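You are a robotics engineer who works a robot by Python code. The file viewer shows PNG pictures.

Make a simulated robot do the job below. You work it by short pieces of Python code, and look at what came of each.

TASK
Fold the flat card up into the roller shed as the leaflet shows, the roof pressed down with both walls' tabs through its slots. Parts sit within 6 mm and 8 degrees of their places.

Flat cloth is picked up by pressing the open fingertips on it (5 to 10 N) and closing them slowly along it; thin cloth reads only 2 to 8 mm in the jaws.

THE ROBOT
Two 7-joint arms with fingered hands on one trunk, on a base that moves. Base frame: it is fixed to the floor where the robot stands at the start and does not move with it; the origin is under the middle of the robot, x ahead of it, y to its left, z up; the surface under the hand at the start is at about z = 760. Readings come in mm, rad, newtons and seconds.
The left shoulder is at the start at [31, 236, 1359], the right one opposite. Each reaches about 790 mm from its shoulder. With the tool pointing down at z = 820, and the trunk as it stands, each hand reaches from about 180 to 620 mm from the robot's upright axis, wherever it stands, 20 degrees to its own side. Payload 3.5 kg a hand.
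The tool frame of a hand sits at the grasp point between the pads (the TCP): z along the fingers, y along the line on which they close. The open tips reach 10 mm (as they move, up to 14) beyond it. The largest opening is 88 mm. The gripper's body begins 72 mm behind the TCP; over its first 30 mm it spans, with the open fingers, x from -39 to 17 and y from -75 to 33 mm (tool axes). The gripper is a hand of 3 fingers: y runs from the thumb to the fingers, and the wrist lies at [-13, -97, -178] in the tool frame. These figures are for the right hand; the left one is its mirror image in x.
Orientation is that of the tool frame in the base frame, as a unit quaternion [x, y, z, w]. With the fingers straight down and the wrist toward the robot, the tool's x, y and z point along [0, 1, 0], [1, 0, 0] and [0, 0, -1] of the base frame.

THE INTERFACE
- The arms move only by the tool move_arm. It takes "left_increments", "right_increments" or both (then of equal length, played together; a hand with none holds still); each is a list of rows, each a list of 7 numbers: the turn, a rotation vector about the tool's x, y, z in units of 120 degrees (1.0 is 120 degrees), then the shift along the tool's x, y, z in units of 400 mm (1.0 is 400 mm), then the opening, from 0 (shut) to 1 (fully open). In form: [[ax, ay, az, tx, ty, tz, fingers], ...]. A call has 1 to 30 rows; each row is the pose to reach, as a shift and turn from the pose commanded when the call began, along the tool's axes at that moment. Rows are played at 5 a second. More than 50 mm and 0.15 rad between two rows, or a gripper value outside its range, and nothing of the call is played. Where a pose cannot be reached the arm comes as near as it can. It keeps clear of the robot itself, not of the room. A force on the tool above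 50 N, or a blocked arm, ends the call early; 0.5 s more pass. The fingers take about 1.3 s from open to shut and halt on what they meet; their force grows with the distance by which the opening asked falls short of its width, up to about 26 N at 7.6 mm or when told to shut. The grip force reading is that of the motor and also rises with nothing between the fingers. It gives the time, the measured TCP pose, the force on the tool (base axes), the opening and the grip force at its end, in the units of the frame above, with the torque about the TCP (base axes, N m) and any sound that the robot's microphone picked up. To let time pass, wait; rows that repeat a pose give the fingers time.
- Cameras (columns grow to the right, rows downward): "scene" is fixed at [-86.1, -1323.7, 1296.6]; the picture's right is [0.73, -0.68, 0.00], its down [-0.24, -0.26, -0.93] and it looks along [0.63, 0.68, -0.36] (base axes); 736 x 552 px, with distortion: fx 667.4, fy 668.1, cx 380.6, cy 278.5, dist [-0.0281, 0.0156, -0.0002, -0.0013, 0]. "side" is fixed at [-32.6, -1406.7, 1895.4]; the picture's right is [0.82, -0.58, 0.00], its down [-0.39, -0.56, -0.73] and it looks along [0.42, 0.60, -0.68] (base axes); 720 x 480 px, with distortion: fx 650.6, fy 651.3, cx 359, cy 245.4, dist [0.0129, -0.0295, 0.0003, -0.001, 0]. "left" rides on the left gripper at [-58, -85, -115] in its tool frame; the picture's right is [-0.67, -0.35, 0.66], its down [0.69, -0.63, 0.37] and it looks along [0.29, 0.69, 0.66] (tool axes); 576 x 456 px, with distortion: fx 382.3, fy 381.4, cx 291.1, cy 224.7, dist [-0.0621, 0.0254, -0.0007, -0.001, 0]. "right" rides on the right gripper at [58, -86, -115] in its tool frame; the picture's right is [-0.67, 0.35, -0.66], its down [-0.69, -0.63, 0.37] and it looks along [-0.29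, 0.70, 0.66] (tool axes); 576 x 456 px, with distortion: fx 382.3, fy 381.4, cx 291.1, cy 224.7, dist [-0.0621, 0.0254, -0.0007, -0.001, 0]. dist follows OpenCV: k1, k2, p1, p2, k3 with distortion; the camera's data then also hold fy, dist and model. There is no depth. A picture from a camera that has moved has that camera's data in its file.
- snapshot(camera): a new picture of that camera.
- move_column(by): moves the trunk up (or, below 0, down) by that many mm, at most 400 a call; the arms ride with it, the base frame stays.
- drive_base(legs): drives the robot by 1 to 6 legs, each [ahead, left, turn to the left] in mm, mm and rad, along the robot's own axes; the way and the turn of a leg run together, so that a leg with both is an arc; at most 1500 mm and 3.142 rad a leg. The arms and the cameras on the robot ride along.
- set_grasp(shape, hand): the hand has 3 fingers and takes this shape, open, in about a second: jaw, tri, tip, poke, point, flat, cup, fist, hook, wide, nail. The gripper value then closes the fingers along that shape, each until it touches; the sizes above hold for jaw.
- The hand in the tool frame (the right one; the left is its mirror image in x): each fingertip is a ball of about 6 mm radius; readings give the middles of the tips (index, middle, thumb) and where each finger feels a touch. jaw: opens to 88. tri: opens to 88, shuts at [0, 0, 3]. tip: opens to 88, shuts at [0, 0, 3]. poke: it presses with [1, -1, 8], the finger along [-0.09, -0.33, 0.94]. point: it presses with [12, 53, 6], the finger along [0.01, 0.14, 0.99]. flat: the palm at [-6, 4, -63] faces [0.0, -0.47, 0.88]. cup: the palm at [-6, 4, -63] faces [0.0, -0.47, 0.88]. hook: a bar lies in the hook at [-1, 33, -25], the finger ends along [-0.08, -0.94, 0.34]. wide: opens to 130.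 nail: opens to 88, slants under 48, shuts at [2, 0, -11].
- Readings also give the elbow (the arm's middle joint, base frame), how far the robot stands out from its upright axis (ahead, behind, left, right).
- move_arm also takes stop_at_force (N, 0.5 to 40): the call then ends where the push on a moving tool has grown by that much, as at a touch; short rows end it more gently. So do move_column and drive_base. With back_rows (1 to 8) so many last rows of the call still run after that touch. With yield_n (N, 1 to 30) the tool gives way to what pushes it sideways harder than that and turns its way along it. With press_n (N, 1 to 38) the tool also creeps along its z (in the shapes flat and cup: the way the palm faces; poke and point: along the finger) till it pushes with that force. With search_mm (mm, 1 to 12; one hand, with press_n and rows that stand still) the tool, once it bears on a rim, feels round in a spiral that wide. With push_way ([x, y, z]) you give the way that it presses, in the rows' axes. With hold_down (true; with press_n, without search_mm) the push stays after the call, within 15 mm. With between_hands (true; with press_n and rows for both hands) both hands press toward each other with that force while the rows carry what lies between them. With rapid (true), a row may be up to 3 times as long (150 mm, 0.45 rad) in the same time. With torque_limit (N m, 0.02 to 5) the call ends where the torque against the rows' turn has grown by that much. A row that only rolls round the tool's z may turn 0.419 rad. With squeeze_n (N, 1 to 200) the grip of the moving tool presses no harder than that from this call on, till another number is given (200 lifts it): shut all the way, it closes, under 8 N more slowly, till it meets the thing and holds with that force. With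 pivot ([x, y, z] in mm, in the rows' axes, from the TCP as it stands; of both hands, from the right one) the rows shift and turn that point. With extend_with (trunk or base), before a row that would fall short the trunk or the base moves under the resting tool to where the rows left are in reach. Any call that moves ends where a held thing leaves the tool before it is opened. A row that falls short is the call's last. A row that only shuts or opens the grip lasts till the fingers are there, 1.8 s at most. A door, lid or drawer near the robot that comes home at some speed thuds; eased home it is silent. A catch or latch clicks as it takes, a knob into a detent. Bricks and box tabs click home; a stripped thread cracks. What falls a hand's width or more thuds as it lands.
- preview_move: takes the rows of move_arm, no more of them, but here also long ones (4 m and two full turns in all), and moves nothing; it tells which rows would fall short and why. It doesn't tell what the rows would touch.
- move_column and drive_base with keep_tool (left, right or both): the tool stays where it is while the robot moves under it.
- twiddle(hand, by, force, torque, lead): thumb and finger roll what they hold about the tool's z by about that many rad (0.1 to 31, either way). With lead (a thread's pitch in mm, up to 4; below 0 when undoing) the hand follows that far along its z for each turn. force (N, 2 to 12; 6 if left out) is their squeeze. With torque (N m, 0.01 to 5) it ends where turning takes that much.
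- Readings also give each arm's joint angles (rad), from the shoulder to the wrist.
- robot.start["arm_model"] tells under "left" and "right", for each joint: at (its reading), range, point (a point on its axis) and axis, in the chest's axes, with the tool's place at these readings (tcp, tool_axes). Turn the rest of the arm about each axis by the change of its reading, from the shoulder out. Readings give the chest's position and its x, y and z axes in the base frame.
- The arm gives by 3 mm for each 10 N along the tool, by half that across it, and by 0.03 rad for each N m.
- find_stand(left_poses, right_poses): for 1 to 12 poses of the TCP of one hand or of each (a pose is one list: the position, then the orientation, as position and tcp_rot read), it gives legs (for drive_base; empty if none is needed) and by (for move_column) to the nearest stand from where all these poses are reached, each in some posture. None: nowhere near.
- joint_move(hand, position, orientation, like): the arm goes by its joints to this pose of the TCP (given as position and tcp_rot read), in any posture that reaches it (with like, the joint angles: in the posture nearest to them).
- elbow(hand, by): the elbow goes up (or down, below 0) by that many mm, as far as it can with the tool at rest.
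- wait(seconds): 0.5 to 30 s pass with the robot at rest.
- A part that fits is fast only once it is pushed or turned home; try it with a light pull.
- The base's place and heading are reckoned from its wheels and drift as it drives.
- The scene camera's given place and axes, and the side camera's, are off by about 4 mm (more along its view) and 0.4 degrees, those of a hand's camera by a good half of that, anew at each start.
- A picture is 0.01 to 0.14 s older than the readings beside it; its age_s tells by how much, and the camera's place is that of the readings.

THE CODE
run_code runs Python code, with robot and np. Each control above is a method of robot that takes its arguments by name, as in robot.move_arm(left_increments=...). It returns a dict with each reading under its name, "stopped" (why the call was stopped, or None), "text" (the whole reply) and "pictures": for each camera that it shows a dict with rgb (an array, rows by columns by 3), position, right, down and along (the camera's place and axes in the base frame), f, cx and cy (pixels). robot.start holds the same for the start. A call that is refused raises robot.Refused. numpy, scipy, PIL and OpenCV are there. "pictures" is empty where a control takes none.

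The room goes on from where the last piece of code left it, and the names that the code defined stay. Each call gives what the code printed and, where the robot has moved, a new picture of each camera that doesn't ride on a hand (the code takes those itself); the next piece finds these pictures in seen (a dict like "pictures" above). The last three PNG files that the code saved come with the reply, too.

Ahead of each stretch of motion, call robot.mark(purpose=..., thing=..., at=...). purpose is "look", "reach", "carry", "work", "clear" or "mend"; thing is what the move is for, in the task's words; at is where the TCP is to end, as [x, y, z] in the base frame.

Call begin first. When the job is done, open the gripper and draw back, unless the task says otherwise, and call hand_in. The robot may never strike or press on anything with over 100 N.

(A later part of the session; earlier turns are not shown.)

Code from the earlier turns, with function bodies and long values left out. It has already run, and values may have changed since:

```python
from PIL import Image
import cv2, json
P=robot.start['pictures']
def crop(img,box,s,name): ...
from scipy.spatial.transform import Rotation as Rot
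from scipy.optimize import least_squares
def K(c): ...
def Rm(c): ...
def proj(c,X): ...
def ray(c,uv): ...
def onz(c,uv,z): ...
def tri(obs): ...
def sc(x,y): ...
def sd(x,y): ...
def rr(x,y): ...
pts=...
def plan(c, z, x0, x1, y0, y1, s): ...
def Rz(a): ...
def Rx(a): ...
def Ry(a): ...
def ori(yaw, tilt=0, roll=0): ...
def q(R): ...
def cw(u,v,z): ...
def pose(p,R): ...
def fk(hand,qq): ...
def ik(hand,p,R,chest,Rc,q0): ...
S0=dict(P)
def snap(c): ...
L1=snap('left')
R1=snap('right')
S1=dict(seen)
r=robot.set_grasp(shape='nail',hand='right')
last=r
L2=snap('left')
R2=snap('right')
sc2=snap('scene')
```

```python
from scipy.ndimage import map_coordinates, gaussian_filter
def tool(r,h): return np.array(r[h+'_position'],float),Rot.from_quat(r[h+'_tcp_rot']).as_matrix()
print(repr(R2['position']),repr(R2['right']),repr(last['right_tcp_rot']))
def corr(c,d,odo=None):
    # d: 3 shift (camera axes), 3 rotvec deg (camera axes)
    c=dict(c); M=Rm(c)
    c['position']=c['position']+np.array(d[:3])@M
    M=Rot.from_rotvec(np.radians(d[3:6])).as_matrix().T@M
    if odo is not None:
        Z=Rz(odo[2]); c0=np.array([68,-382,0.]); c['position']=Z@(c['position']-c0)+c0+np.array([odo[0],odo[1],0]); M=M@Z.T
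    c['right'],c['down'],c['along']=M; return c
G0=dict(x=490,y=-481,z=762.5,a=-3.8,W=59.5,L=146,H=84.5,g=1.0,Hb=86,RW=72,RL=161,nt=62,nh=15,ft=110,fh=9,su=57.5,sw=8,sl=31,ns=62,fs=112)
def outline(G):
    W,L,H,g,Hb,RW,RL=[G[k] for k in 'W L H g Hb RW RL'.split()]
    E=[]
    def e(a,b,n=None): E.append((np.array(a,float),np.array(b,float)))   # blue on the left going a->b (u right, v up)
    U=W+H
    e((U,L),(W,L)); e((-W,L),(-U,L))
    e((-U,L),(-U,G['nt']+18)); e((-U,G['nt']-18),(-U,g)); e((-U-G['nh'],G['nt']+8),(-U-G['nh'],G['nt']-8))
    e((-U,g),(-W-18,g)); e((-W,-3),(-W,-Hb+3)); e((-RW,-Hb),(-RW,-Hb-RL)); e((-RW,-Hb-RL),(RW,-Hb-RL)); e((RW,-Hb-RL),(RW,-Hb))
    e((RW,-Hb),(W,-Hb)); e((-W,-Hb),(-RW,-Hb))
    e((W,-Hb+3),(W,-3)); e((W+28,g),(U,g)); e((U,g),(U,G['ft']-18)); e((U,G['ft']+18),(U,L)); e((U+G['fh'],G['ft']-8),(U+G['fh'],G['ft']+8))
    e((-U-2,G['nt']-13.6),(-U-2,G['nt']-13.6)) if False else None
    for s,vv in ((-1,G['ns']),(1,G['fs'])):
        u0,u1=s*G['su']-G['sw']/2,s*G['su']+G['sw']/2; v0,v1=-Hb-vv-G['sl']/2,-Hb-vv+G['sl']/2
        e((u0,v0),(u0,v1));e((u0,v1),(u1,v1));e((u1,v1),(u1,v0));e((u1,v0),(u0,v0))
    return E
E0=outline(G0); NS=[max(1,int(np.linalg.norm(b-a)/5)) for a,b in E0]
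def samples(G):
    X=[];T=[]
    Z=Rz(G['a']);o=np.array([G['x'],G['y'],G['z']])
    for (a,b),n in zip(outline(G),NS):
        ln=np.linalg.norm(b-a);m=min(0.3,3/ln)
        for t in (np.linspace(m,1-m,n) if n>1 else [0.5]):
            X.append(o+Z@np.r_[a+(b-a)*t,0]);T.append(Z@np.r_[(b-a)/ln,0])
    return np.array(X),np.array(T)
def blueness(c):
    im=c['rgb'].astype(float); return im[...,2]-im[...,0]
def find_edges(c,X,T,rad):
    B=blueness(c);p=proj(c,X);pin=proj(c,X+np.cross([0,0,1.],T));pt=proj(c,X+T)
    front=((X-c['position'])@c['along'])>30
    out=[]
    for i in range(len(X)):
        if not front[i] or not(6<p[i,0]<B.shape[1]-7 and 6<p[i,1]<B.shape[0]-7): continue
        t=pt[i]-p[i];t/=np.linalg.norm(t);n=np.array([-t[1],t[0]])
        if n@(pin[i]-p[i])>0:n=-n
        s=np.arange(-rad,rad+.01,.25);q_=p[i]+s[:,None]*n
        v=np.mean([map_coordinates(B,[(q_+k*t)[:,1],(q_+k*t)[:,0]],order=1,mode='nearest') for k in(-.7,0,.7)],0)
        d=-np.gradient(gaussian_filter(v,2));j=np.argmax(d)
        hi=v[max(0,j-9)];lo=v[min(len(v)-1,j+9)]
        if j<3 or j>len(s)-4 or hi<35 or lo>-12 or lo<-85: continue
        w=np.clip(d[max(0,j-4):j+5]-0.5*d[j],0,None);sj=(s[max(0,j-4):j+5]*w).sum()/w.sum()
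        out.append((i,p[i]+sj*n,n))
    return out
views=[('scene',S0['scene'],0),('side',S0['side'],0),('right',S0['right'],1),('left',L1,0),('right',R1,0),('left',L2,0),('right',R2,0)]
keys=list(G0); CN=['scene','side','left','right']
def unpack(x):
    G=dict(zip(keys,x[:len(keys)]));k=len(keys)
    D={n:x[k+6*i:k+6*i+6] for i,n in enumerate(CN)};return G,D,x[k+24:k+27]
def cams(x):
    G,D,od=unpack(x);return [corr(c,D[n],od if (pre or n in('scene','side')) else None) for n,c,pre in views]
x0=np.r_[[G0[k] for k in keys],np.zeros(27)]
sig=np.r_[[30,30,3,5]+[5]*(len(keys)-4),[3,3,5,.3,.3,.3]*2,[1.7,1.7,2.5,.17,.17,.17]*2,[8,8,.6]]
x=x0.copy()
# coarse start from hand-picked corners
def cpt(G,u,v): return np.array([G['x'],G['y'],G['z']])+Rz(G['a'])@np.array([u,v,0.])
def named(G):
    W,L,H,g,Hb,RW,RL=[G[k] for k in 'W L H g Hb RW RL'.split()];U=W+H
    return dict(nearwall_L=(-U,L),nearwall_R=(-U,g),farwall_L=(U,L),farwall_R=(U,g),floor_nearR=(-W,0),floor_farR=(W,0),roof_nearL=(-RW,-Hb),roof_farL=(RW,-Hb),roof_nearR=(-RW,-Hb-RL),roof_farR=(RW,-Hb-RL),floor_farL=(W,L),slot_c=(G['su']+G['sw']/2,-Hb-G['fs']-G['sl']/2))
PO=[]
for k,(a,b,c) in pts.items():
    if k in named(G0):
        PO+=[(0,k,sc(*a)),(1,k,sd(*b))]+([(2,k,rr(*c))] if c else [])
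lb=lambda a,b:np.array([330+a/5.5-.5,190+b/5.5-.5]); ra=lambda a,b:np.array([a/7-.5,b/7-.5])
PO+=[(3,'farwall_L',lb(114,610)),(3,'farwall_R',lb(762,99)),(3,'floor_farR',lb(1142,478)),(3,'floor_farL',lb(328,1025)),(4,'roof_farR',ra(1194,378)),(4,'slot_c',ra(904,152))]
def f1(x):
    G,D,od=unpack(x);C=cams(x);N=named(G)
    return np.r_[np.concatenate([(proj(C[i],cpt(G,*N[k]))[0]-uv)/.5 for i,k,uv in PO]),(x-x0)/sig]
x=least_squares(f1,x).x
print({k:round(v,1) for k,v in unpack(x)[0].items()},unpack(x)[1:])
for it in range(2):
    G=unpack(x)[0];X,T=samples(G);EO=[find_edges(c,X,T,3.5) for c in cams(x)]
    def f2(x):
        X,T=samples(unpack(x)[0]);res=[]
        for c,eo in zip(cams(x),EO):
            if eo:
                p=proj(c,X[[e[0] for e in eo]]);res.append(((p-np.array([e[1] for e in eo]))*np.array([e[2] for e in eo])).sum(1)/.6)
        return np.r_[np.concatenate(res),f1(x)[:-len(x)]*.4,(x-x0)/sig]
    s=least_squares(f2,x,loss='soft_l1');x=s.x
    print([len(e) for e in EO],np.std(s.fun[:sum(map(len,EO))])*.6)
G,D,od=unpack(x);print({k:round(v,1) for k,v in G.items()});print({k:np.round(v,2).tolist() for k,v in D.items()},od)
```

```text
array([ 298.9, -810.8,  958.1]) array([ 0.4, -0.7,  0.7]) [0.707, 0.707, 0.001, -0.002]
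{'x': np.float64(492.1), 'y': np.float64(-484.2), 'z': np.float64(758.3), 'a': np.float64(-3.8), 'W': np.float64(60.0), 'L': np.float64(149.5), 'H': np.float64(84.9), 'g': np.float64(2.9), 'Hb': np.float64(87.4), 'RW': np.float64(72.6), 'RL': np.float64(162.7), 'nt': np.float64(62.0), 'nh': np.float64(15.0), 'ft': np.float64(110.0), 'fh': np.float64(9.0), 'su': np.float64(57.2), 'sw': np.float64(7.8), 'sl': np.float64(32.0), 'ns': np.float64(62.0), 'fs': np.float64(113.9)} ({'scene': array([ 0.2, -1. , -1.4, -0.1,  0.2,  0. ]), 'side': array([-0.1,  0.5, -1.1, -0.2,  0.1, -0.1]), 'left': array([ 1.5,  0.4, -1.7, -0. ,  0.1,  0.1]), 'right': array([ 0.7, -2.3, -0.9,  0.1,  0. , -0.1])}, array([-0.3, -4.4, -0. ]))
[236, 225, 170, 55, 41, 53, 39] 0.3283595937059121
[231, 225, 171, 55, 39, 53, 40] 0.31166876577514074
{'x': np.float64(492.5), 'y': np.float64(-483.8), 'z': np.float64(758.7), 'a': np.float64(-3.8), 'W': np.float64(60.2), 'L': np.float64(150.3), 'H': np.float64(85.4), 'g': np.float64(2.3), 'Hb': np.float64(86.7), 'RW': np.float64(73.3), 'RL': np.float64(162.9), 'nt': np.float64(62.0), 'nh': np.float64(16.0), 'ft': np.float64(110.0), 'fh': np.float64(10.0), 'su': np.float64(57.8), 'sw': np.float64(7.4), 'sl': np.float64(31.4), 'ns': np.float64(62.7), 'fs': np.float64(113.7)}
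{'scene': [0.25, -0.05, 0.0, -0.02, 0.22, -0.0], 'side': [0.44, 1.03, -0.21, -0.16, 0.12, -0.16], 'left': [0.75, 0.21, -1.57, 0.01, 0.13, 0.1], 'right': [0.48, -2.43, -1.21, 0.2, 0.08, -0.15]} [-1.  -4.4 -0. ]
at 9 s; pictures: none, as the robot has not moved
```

```python
from scipy.spatial.transform import Slerp
from scipy.interpolate import CubicSpline, PchipInterpolator
A=G['a'];O=np.array([G['x'],G['y'],758.])
def cw(u,v,z): return O+Rz(A)@np.array([u,v,z],float)
def wc(p): return (np.array(p,float)-O)@Rz(A)
def rows(h,path,base=None):
    p0,R_=base if base is not None else tool(last,h)
    return [list(map(float,np.r_[Rot.from_matrix(R_.T@R).as_rotvec()/np.radians(120),R_.T@(np.array(p)-p0)/400,g])) for p,R,g in path]
def ease(t,k=.25):
    # trapezoid speed profile
    t=np.asarray(t,float);vm=1/(1-k)
    return np.where(t<k,vm*t*t/(2*k),np.where(t>1-k,1-vm*(1-t)**2/(2*k),vm*(t-k/2)))
def via(h,wps,n,g0,k=.25):
    p0,R_=tool(last,h);W_=[(p0,R_,g0)]+list(wps)
    d=[0]
    for a,b in zip(W_[:-1],W_[1:]):
        d.append(d[-1]+max(np.linalg.norm(np.array(b[0])-a[0]),330*Rot.from_matrix(a[1].T@b[1]).magnitude(),1))
    d=np.array(d)/d[-1];s=np.clip(ease(np.arange(1,n+1)/n,k),0,1)
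    Pp=PchipInterpolator(d,np.array([w[0] for w in W_]))(s);Rr=Slerp(d,Rot.from_matrix([w[1] for w in W_]))(s).as_matrix()
    gg=np.interp(s,d,[w[2] for w in W_])
    return list(zip(Pp,Rr,gg))
def steps(h,path):
    p0,R_=tool(last,h);mx=[0,0]
    for p,R,g in path:
        mx=[max(mx[0],np.linalg.norm(p-p0)),max(mx[1],Rot.from_matrix(R_.T@R).magnitude())];p0,R_=p,R
    return np.round(mx,3).tolist()
def show(r):
    print('t',r['t'],'stopped',r['stopped'])
    for h in('left','right'):
        print(h,'card',wc(r[h+'_position']),'F',r[h+'_wrist_force'],'T',r[h+'_wrist_torque'],'w',r[h+'_grip_width'],r[h+'_grip_force'],r[h+'_fingertips'],'elbow',r[h+'_elbow'])
    ks=('t:','left_position','right_position','left_tcp','right_tcp','left_wrist','right_wrist','left_grip','right_grip','left_shape','right_shape','left_fingertips','right_fingertips','left_elbow','right_elbow','trunk','robot x','stands','chest')
    print('\n'.join(l for l in r['text'].split('\n') if not l.startswith(ks)))
def mv(L=None,R=None,**kw):
    global last
    a={}
    if L is not None:a['left_increments']=rows('left',L)
    if R is not None:a['right_increments']=rows('right',R)
    last=robot.move_arm(**a,**kw);show(last);return last
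def pv(L=None,R=None):
    a={}
    if L is not None:a['left_increments']=rows('left',L);print(steps('left',L))
    if R is not None:a['right_increments']=rows('right',R);print(steps('right',R))
    print(robot.preview_move(**a)['text'])
RLh=ori(-80,20); tipL=np.array([-2,-.6,2.6])
pL=cw(-2,133,2+6+14)-RLh@tipL
Lpath=via('left',[(pL+[10,-5,70],ori(-60,14),0),(pL,RLh,0)],18,0)
gN=44/88
pR=cw(-148,62,40)
Rpath=via('right',[(cw(-135,-60,85),ori(A+8),.6),(pR,ori(A+8),gN)],18,1)
pv(Lpath,Rpath)
```

```text
[19.489, 0.107]
[34.927, 0.008]
right hand would fall short: row 7, 8, 9, 10, 11, 12, 13, 14, 15, 16, 17, 18 (row 7: joint 4 at its end (1 is at the shoulder); short by 24.0 mm and 0.0 rad; another posture of the arm reaches the last pose; with extend_with the robot looks for a place from which the rows are in reach)
left fingertips at the last pose, as now bent (base frame): [[499.0, -349.0, 781.0], [505.0, -331.0, 819.0], [494.0, -336.0, 816.0]]
right fingertips at the last pose, as now bent (base frame): [[396.0, -408.0, 798.0], [344.0, -420.0, 838.0], [297.0, -416.0, 799.0]]
at 9 s; pictures: scene, side
```

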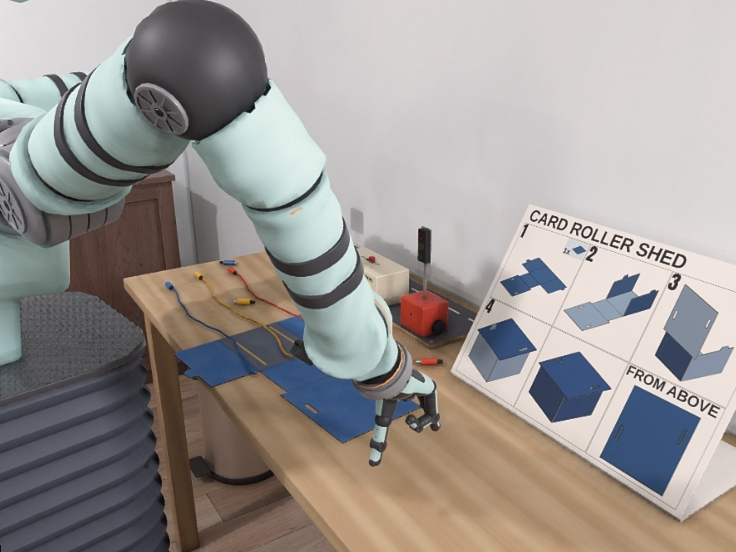

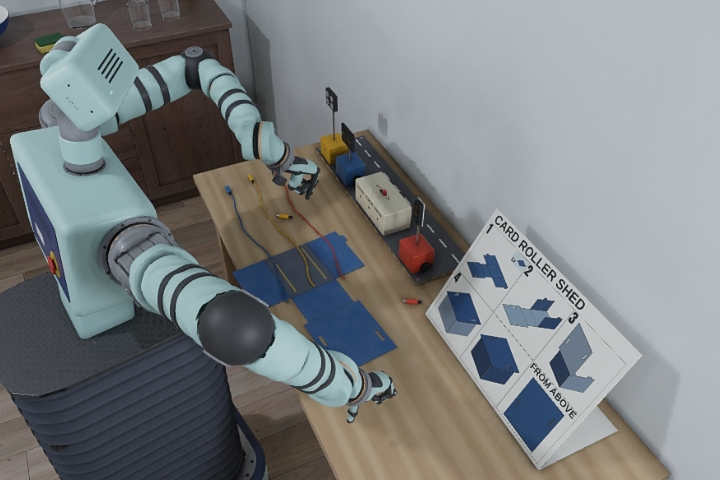

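```python
Rn=ori(A+10)
Rpath=via('right',[(cw(-35,-200,62),ori(A+6),.75),(cw(-70,-30,55),ori(A+9),.55),(cw(-148,62,40),Rn,gN)],18,1)
pv(Lpath,Rpath)
seq=Rpath[2::3]+[(cw(-145,62,0),Rn,gN),(cw(-110,62,55),Rn,gN),(cw(-25,62,75),Rn,gN),(cw(-25,62,120),Rn,gN),(cw(135,55,60),ori(A),gN),(cw(135,55,5),ori(A),gN),(cw(90,55,65),ori(A),gN),(cw(20,55,75),ori(A),gN),(cw(60,0,130),ori(20),gN),
 (cw(0,-230,60),ori(90+A-10),gN),(cw(0,-230,5),ori(90+A-10),gN),(cw(0,-150,170),ori(80,20),gN),(cw(0,10,230),ori(80,20),gN),(cw(0,100,190),ori(75,10),gN),(cw(0,110,95),ori(70,0),gN)]
print(robot.preview_move(right_increments=rows('right',seq))['text'])
ch=np.array(last['chest position']);Rc=np.array(last['chest axes']).T
q0=np.array(last['right_joint angles'])
for p,R,g in seq:
    x_,e,pt=ik('right',p,R,ch,Rc,q0);q0=x_;print(wc(p),np.round(x_,2).tolist(),round(e,1),pt[3])
```

```text
[19.489, 0.107]
[37.768, 0.011]
every row is in reach
left fingertips at the last pose, as now bent (base frame): [[499.0, -349.0, 781.0], [505.0, -331.0, 819.0], [494.0, -336.0, 816.0]]
right fingertips at the last pose, as now bent (base frame): [[396.0, -407.0, 798.0], [345.0, -420.0, 838.0], [297.0, -417.0, 799.0]]
right hand would fall short: row 11, 12, 13, 20, 21 (row 11: the arm would meet the other arm; short by 94.0 mm and 0.087 rad; the last pose is in reach with the trunk moved by 50.0 mm; with extend_with the robot looks for a place from which the rows are in reach)
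right fingertips at the last pose, as now bent (base frame): [[514.0, -328.0, 853.0], [504.0, -379.0, 893.0], [481.0, -421.0, 854.0]]
[ -66.3 -355.8   78.2] [0.29, 1.99, -1.02, 2.2, 0.12, -0.36, 1.91] 0.0 [ 148.4 -907.8 1246.8]
[ -37.7 -258.8   66.6] [0.53, 1.71, -1.06, 2.31, 0.58, -0.81, 1.67] 0.0 [ 180.2 -919.9 1174. ]
[ -40.5 -151.5   59.8] [0.66, 1.36, -1.1, 2.4, 0.71, -1.33, 1.81] 0.0 [ 236.3 -899.4 1087.3]
[-65.6 -43.6  55.9] [0.73, 0.94, -1.17, 2.41, 0.82, -1.85, 2.02] 0.0 [ 292.2 -828.9  997.3]
[-118.6   36.8   45.6] [0.65, 0.57, -1.23, 2.36, 0.83, -2.25, 2.18] 0.0 [ 286.3 -742.2  918.3]
[-148.   62.   40.] [0.58, 0.44, -1.28, 2.34, 0.79, -2.38, 2.23] 0.0 [ 268.1 -710.2  893.6]
[-145.   62.    0.] [0.63, 0.49, -1.39, 2.23, 0.66, -2.17, 2.22] 0.0 [ 279.  -720.1  903.5]
[-110.   62.   55.] [0.68, 0.47, -1.19, 2.3, 0.89, -2.32, 2.19] 0.0 [ 296.7 -714.3  912.9]
[-25.  62.  75.] [0.83, 0.53, -1.05, 2.14, 0.97, -2.08, 1.98] 0.0 [ 338.  -721.9  951.5]
[-25.  62. 120.] [0.9, 0.53, -0.98, 2.21, 1.17, -2.27, 2.09] 0.0 [ 354.4 -715.6  966.5]
[135.  55.  60.] [1.05, 0.48, -1.0, 1.53, 0.91, -1.66, 1.72] 0.0 [ 384.6 -690.   995.6]
[135.  55.   5.] [1.01, 0.44, -1.07, 1.41, 0.78, -1.48, 1.69] 0.0 [ 375.5 -681.2  978.8]
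[90. 55. 65.] [0.99, 0.51, -1.01, 1.73, 0.93, -1.82, 1.86] 0.0 [ 372.2 -703.4  983.3]
[20. 55. 75.] [0.89, 0.51, -1.01, 1.99, 1.0, -2.11, 2.07] 0.0 [ 351.  -711.2  960.3]
[ 60.  -0. 130.] [0.89, 0.79, -0.8, 2.05, 1.15, -1.66, 1.35] 0.0 [ 343.1 -785.9 1006.9]
[   0. -230.   60.] [0.25, 0.78, 0.08, 1.76, 2.0, -1.91, -0.48] 0.0 [ 186.4 -832.2  935.9]
[   0. -230.    5.] [0.23, 0.67, 0.07, 1.64, 1.87, -1.86, -0.64] 0.0 [ 180.6 -808.5  913.3]
[   0. -150.  170.] [0.33, 0.81, 0.1, 1.89, 2.3, -1.8, -0.37] 0.0 [ 209.7 -836.5  948.8]
[ -0.  10. 230.] [0.66, 0.61, -0.17, 2.07, 1.97, -1.7, 0.06] 0.0 [ 302.1 -767.6  946. ]
[ -0. 100. 190.] [0.79, 0.41, -0.44, 1.99, 1.6, -1.75, 0.32] 0.0 [ 338.  -697.6  941.1]
[  0. 110.  95.] [0.72, 0.33, -0.59, 1.86, 1.34, -1.72, 0.31] 0.0 [ 316.8 -677.5  916.5]
at 9 s; pictures: scene, side
```

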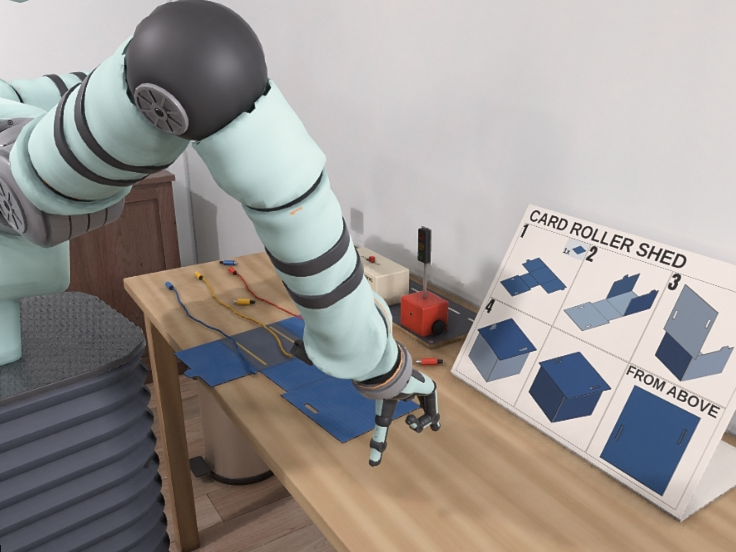

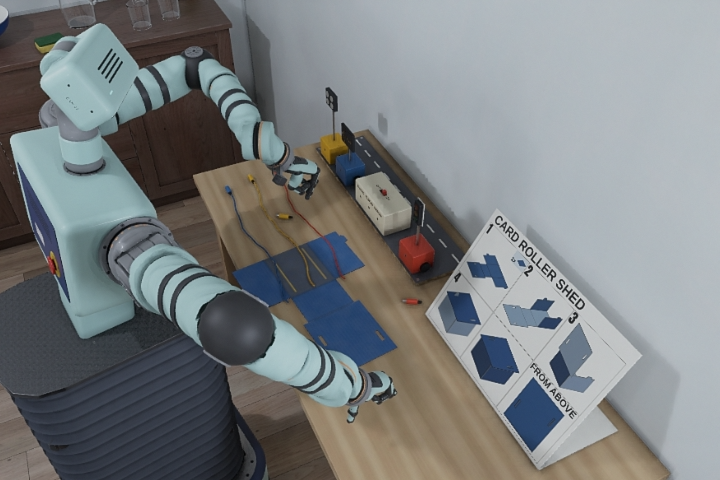

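```python
pLd=cw(-2,133,8)-RLh@tipL
seqL=Lpath[2::3]+[(pLd,RLh,0)]*(len(seq)-6)
t=robot.preview_move(left_increments=rows('left',seqL),right_increments=rows('right',seq))['text'];print(t)
robot.mark(purpose="reach",thing="near wall of the card",at=cw(-148,62,40).tolist())
mv(Lpath,Rpath)
L3=snap('left');R3=snap('right')
crop(L3['rgb'],(0,0,576,456),2,'l.png');crop(R3['rgb'],(0,0,576,456),2.4,'r.png')
```

```text
every row is in reach
left fingertips at the last pose, as now bent (base frame): [[499.0, -349.0, 767.0], [505.0, -331.0, 805.0], [494.0, -336.0, 802.0]]
right fingertips at the last pose, as now bent (base frame): [[514.0, -328.0, 853.0], [504.0, -379.0, 893.0], [481.0, -421.0, 854.0]]
t 13.3 stopped None
left card [  0.2 134.5  25. ] F [0.8, 0.7, -0.3] T [-0.05, 0.04, 0.0] w 0.0 0.1 [[-1.3, 0.7, 2.4], [6.8, -1.9, -39.2], [-5.1, -2.1, -34.6]] elbow [396.9, -3.3, 1112.2]
right card [-150.7   62.4   41.3] F [0.2, -0.2, 0.4] T [-0.01, -0.02, -0.01] w 43.4 0.0 [[1.1, 28.5, -9.5], [-8.1, -3.1, -40.1], [1.1, -29.2, -11.4]] elbow [243.8, -706.8, 879.4]
left_joint angles: [1.415, 0.862, -1.908, 1.744, 0.726, 0.18, 0.424]
right_joint angles: [0.499, 0.4, -1.218, 2.347, 0.735, -2.395, 2.138]
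left joints allow a turn about the tool's z of: [3.142, -2.269]
right joints allow a turn about the tool's z of: [0.698, -1.745]
at 13 s; pictures: scene, side, l.png, r.png
```

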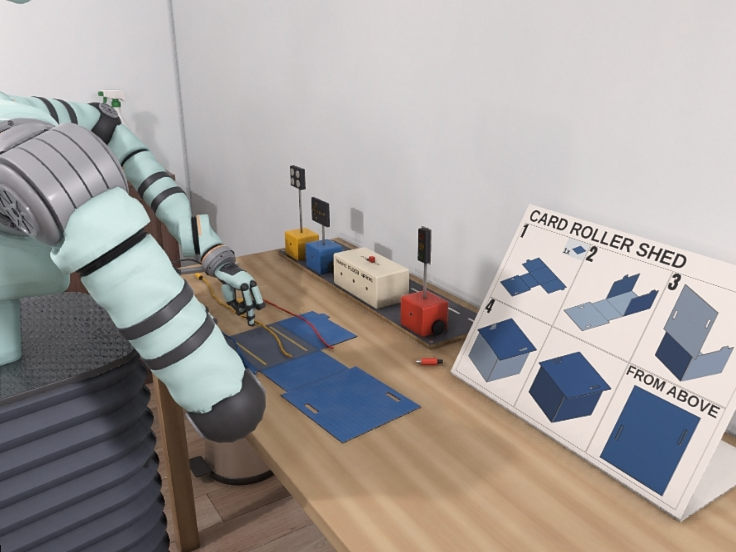

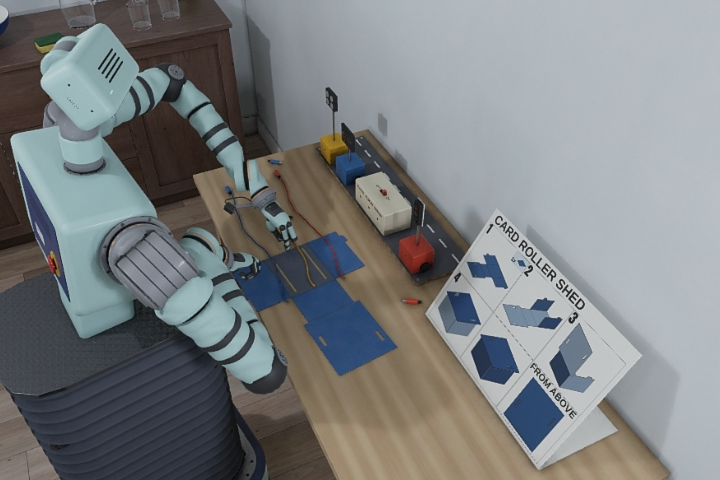

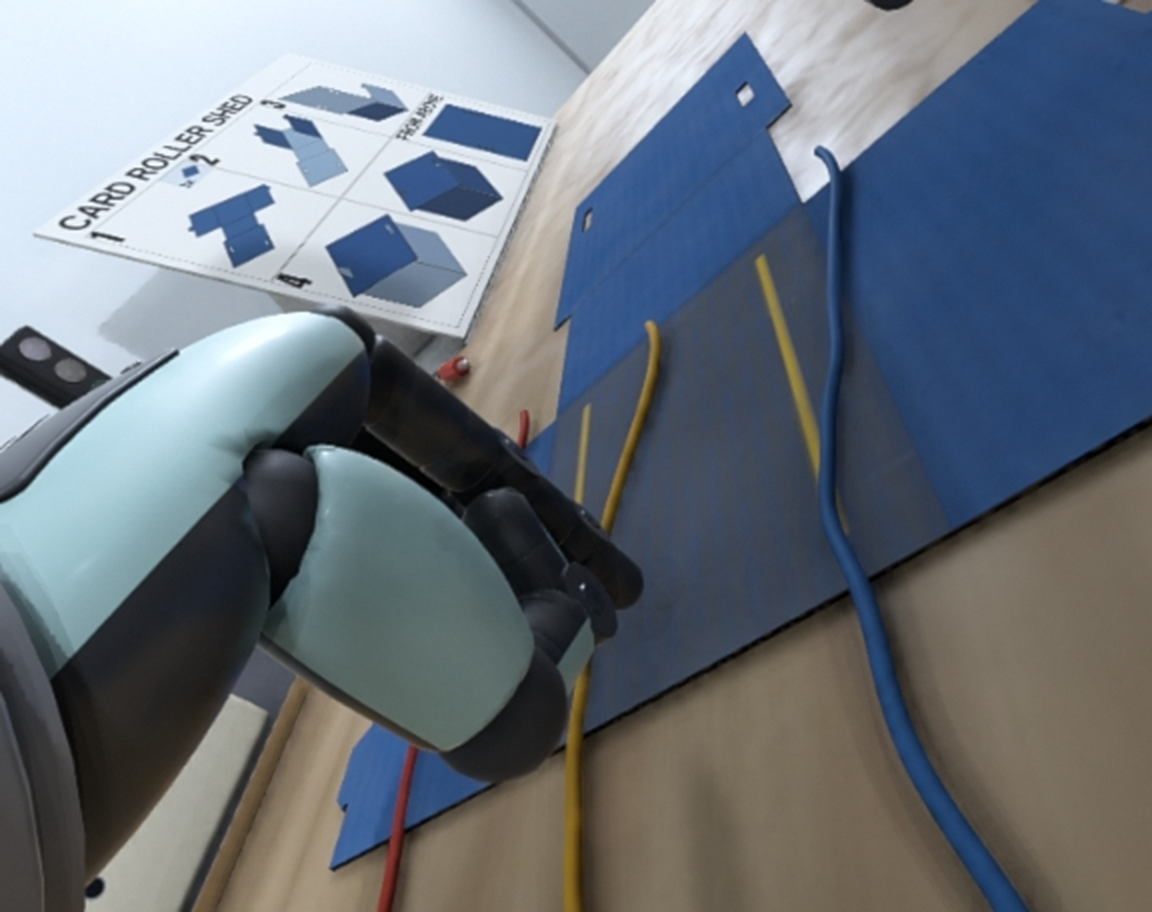

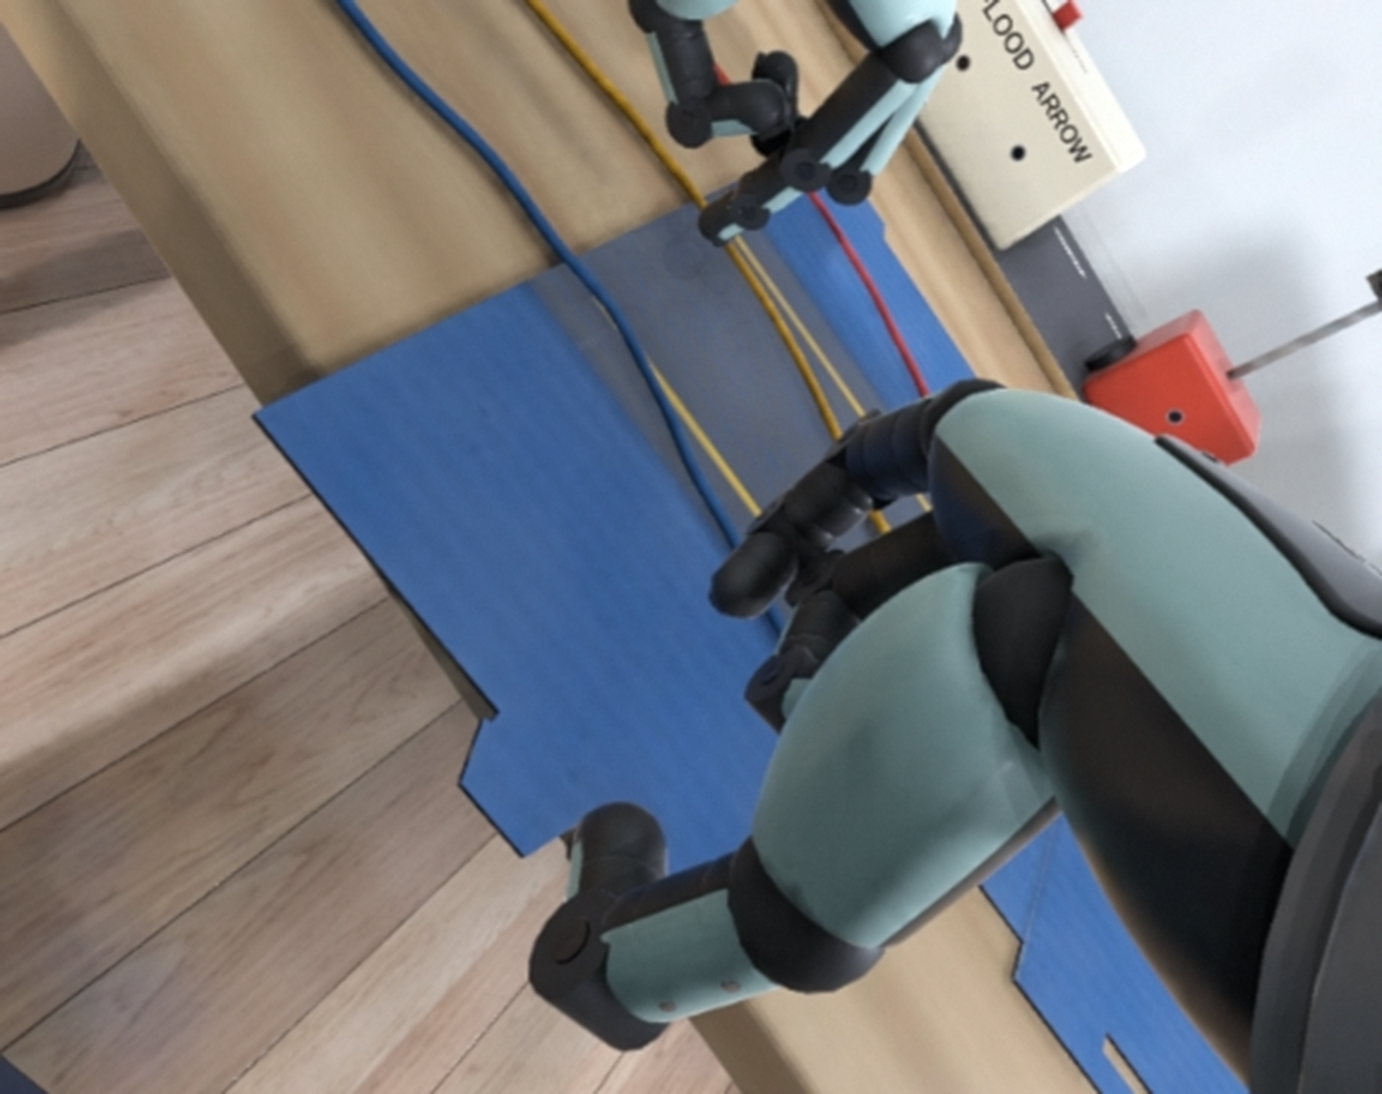

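```python
views+= [('left',L3,0),('right',R3,0)]
def refit(n=2,rad=3.5):
    global x,G,D,od
    for it in range(n):
        G=unpack(x)[0];X,T=samples(G);EO=[find_edges(c,X,T,rad) for c in cams(x)]
        def f2(x):
            X,T=samples(unpack(x)[0]);res=[]
            for c,eo in zip(cams(x),EO):
                if eo:
                    p=proj(c,X[[e[0] for e in eo]]);res.append(((p-np.array([e[1] for e in eo]))*np.array([e[2] for e in eo])).sum(1)/.6)
            return np.r_[np.concatenate(res),f1(x)[:-len(x)]*.4,(x-x0)/sig]
        s=least_squares(f2,x,loss='soft_l1');x=s.x
        print([len(e) for e in EO],np.std(s.fun[:sum(map(len,EO))])*.6)
    G,D,od=unpack(x);print({k:float(round(v,1)) for k,v in G.items()});print({k:np.round(v,2).tolist() for k,v in D.items()},od)
refit(3,6)
def overlay(c,segs,s,name,box=None,col=(255,255,0)):
    H_,W_=c['rgb'].shape[:2];box=box or (0,0,W_,H_)
    im=np.array(Image.fromarray(c['rgb']).crop(box).resize((int((box[2]-box[0])*s),int((box[3]-box[1])*s)),Image.LANCZOS))
    for a,b in segs:
        X=np.linspace(a,b,12);Xc=(X-c['position'])@Rm(c).T;ok=(Xc[:,2]>20)&(np.hypot(Xc[:,0],Xc[:,1])<1.3*Xc[:,2])
        if ok.sum()<2: continue
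        p=(proj(c,X[ok])-box[:2]+.5)*s-.5
        cv2.polylines(im,[np.round(p*8).astype(np.int32)],False,col,1,cv2.LINE_AA,3)
    Image.fromarray(im).save(name)
segs=[(cpt(G,*a),cpt(G,*b)) for a,b in outline(G)]
overlay(cams(x)[-1],segs,2.4,'r.png')
crop(L3['rgb'],(380,240,500,340),10,'a.png')
overlay(cams(x)[-2],segs,2.4,'l.png')
```

```text
[233, 226, 171, 55, 39, 53, 40, 49, 65] 0.5183356568624179
[235, 226, 171, 55, 39, 55, 39, 55, 64] 0.3642684743471449
[234, 225, 171, 55, 39, 54, 39, 53, 63] 0.36672116016523676
{'x': 489.4, 'y': -486.4, 'z': 761.1, 'a': -3.9, 'W': 60.1, 'L': 149.6, 'H': 85.0, 'g': 2.3, 'Hb': 86.5, 'RW': 73.1, 'RL': 162.5, 'nt': 62.0, 'nh': 16.0, 'ft': 110.0, 'fh': 9.9, 'su': 57.6, 'sw': 7.4, 'sl': 31.4, 'ns': 62.6, 'fs': 113.5}
{'scene': [-0.4, -0.42, 0.4, 0.0, 0.19, -0.02], 'side': [0.02, 1.01, 1.09, -0.18, 0.09, -0.16], 'left': [1.82, 0.28, -4.56, 0.12, 0.33, 0.1], 'right': [0.96, -0.87, -2.65, 0.18, 0.18, -0.2]} [-1.5 -4.7 -0.1]
at 13 s; pictures: r.png, a.png, l.png
```

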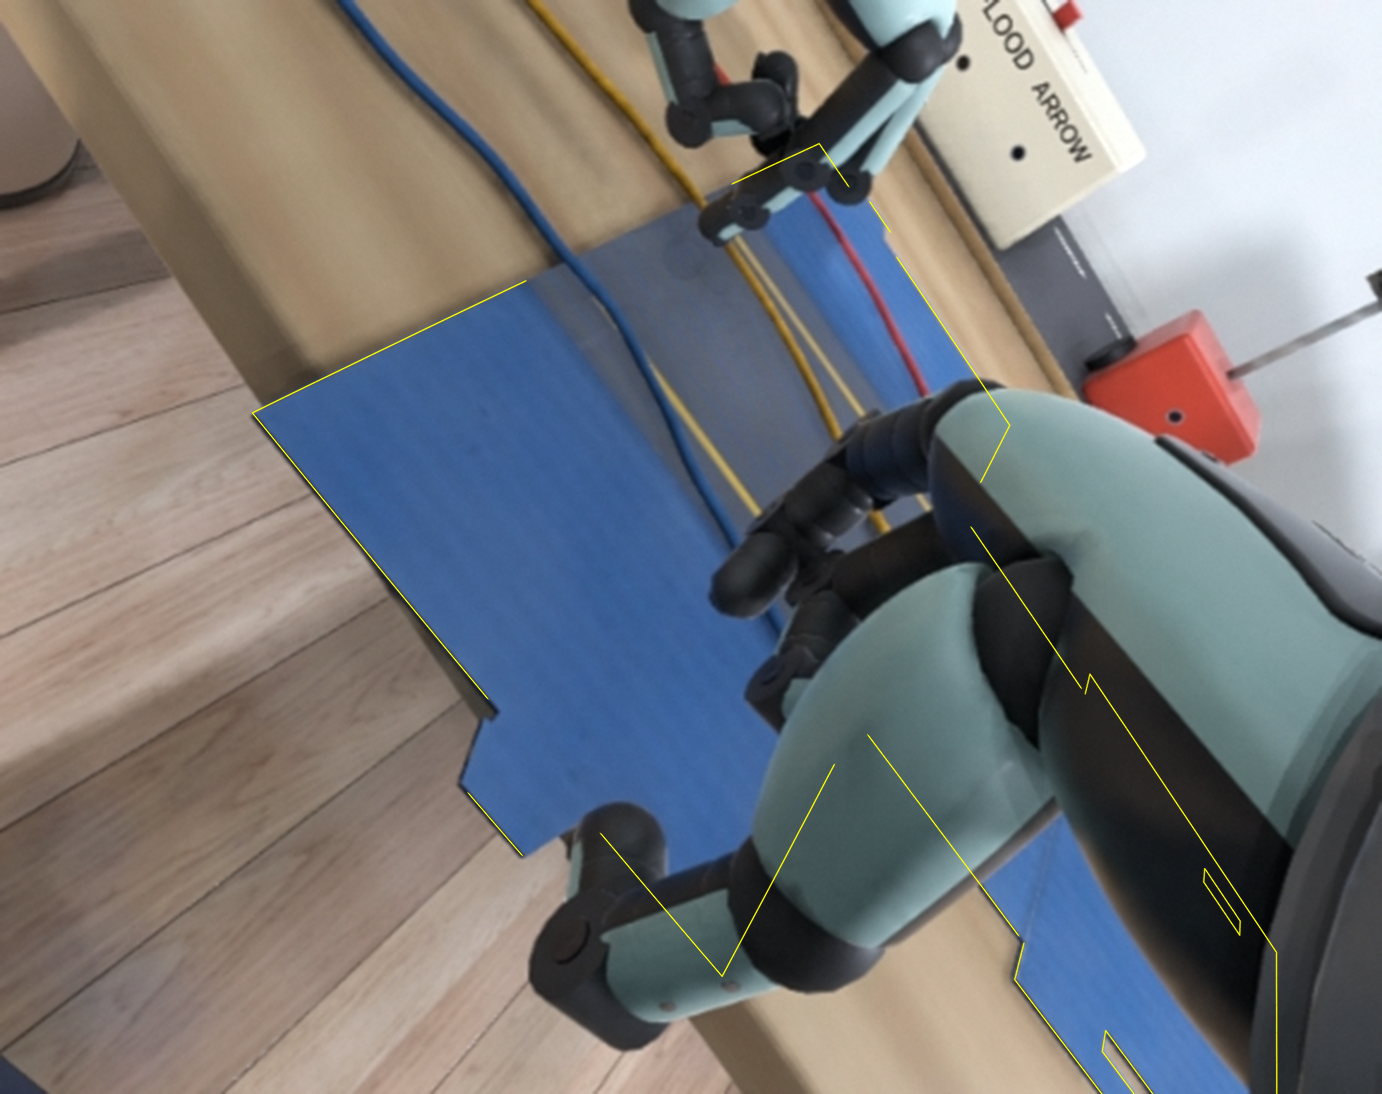

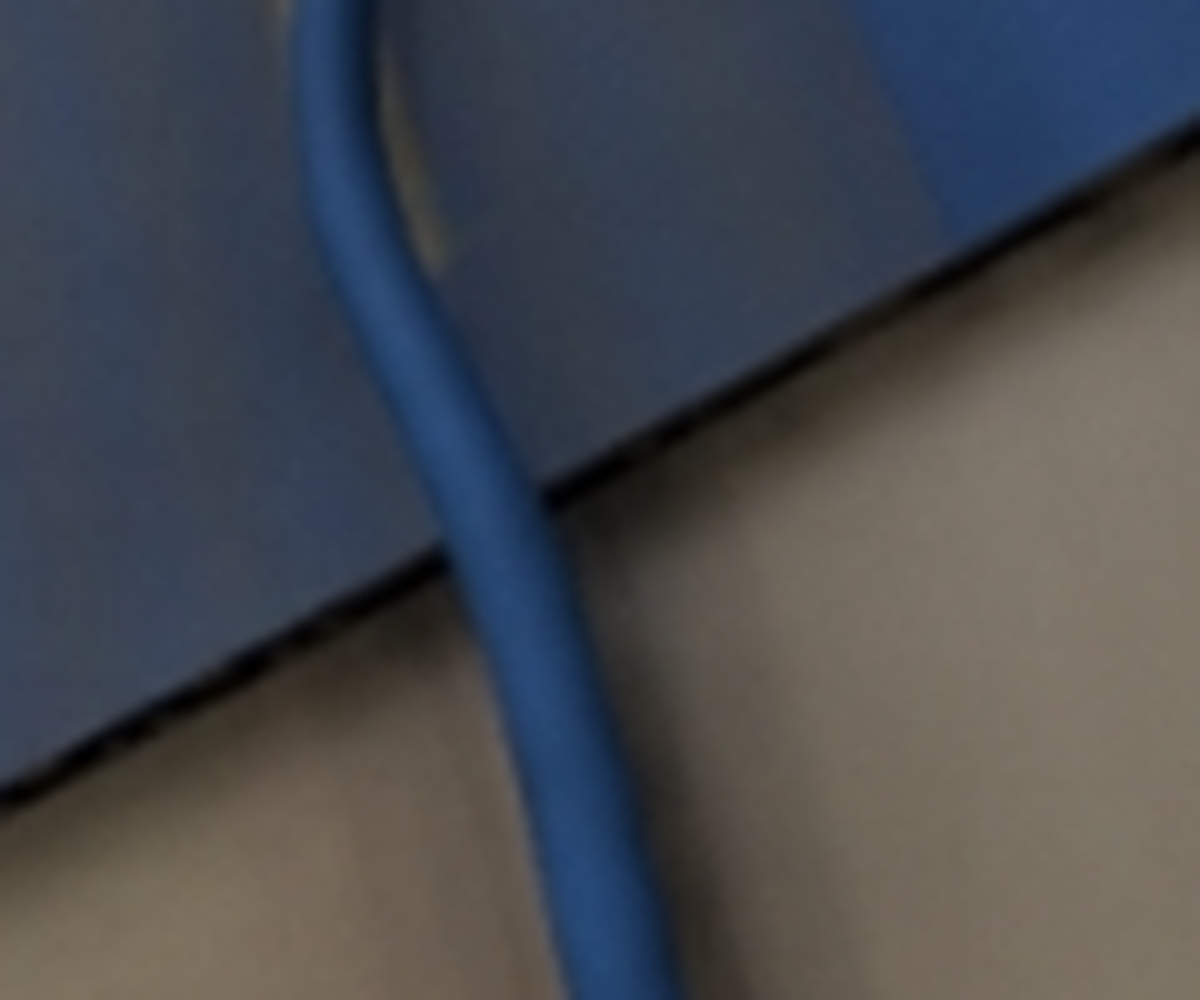

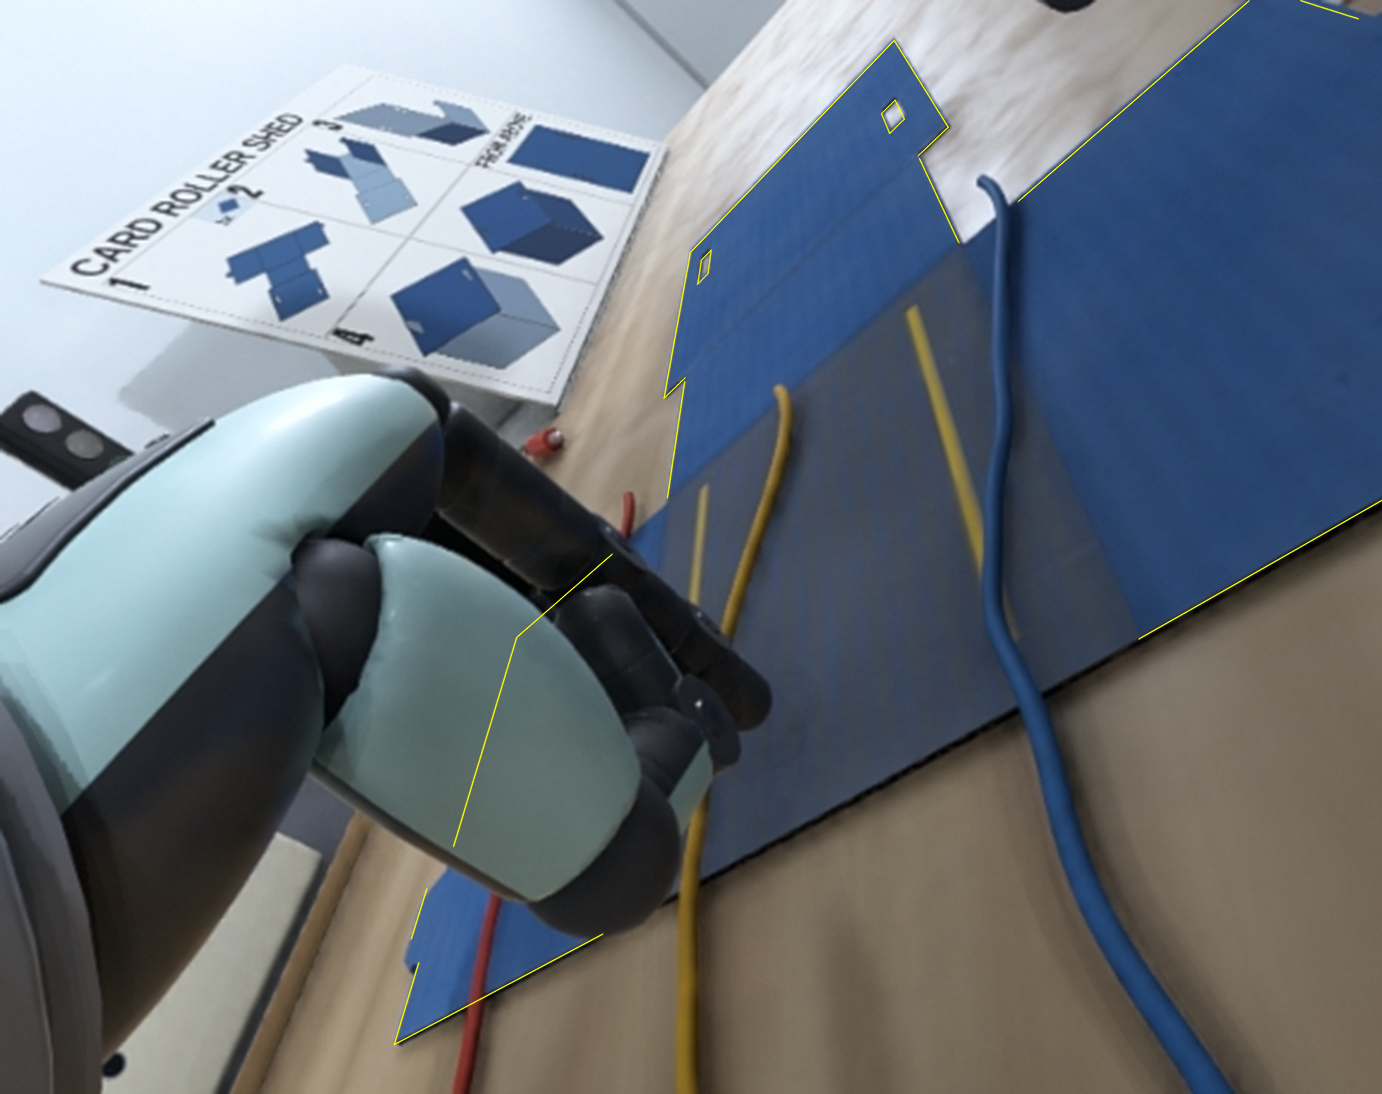

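```python
A=G['a'];O=np.array([G['x'],G['y'],G['z']-1.5])
CL,CR=cams(x)[-2],cams(x)[-1]
def profile(c,v,z,us,fn):
    X=np.array([cw(u,v,z) for u in us]);p=proj(c,X)
    im=c['rgb'].astype(float);ch=[map_coordinates(im[...,k],[p[:,1],p[:,0]],order=1) for k in range(3)]
    return fn(*ch)
def center(c,v,z,u0,u1,fn):
    us=np.arange(u0,u1,.2);f=profile(c,v,z,us,fn);f=f-np.median(f);w=np.clip(f-.5*f.max(),0,None);return (us*w).sum()/w.sum(),(w>0).sum()*.2
for name,fn,rng,vs in (('blue',lambda r,g,b:(b-r)/(b+r+1),(-62,-25),[185,175,165,157,152,146,140,125,110,100]),('yel',lambda r,g,b:(r-b)/(b+r+1),(0,39),[200,185,175,165,157,110,90,70,60])):
    for v in vs:
        d=[center(CL,v,z,*rng,fn)[0]-center(CR,v,z,*rng,fn)[0] for z in (1,5)]
        z=1+4*d[0]/(d[0]-d[1]);print(name,v,round(z,2),np.round(center(CL,v,z,*rng,fn),1))
print(wc(CL['position']),wc(CR['position']))
Image.fromarray(plan(CL,G['z'],400,560,-510,-290,5)).save('a.png')
Image.fromarray(plan(CR,G['z'],400,560,-510,-290,5)).save('b.png')
```

```text
blue 185 2.82 [-43.6   3.6]
blue 175 2.87 [-42.6   3.8]
blue 165 3.15 [-43.    3.8]
blue 157 2.99 [-43.1   3.8]
blue 152 2.93 [-42.8   5.2]
blue 146 3.99 [-43.7   4.4]
blue 140 4.06 [-43.4   4.2]
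code14:9: RuntimeWarning: invalid value encountered in scalar divide
  us=np.arange(u0,u1,.2);f=profile(c,v,z,us,fn);f=f-np.median(f);w=np.clip(f-.5*f.max(),0,None);return (us*w).sum()/w.sum(),(w>0).sum()*.2
blue 125 -400.15 [nan  0.]
blue 110 14.69 [-56.6   3.6]
blue 100 5.85 [-52.1   3.8]
yel 200 nan [nan  0.]
yel 185 2.14 [29.5  5.2]
yel 175 2.34 [30.1  5. ]
yel 165 2.35 [31.   5.2]
yel 157 2.27 [32.   5.2]
yel 110 8.0 [20.5  5. ]
yel 90 4.65 [22.   3.6]
yel 70 5.26 [15.4  6.4]
yel 60 0.16 [20.5  7. ]
[-88.  243.4 102.8] [-242.5  108.2  157.8]
at 13 s; pictures: a.png, b.png
```

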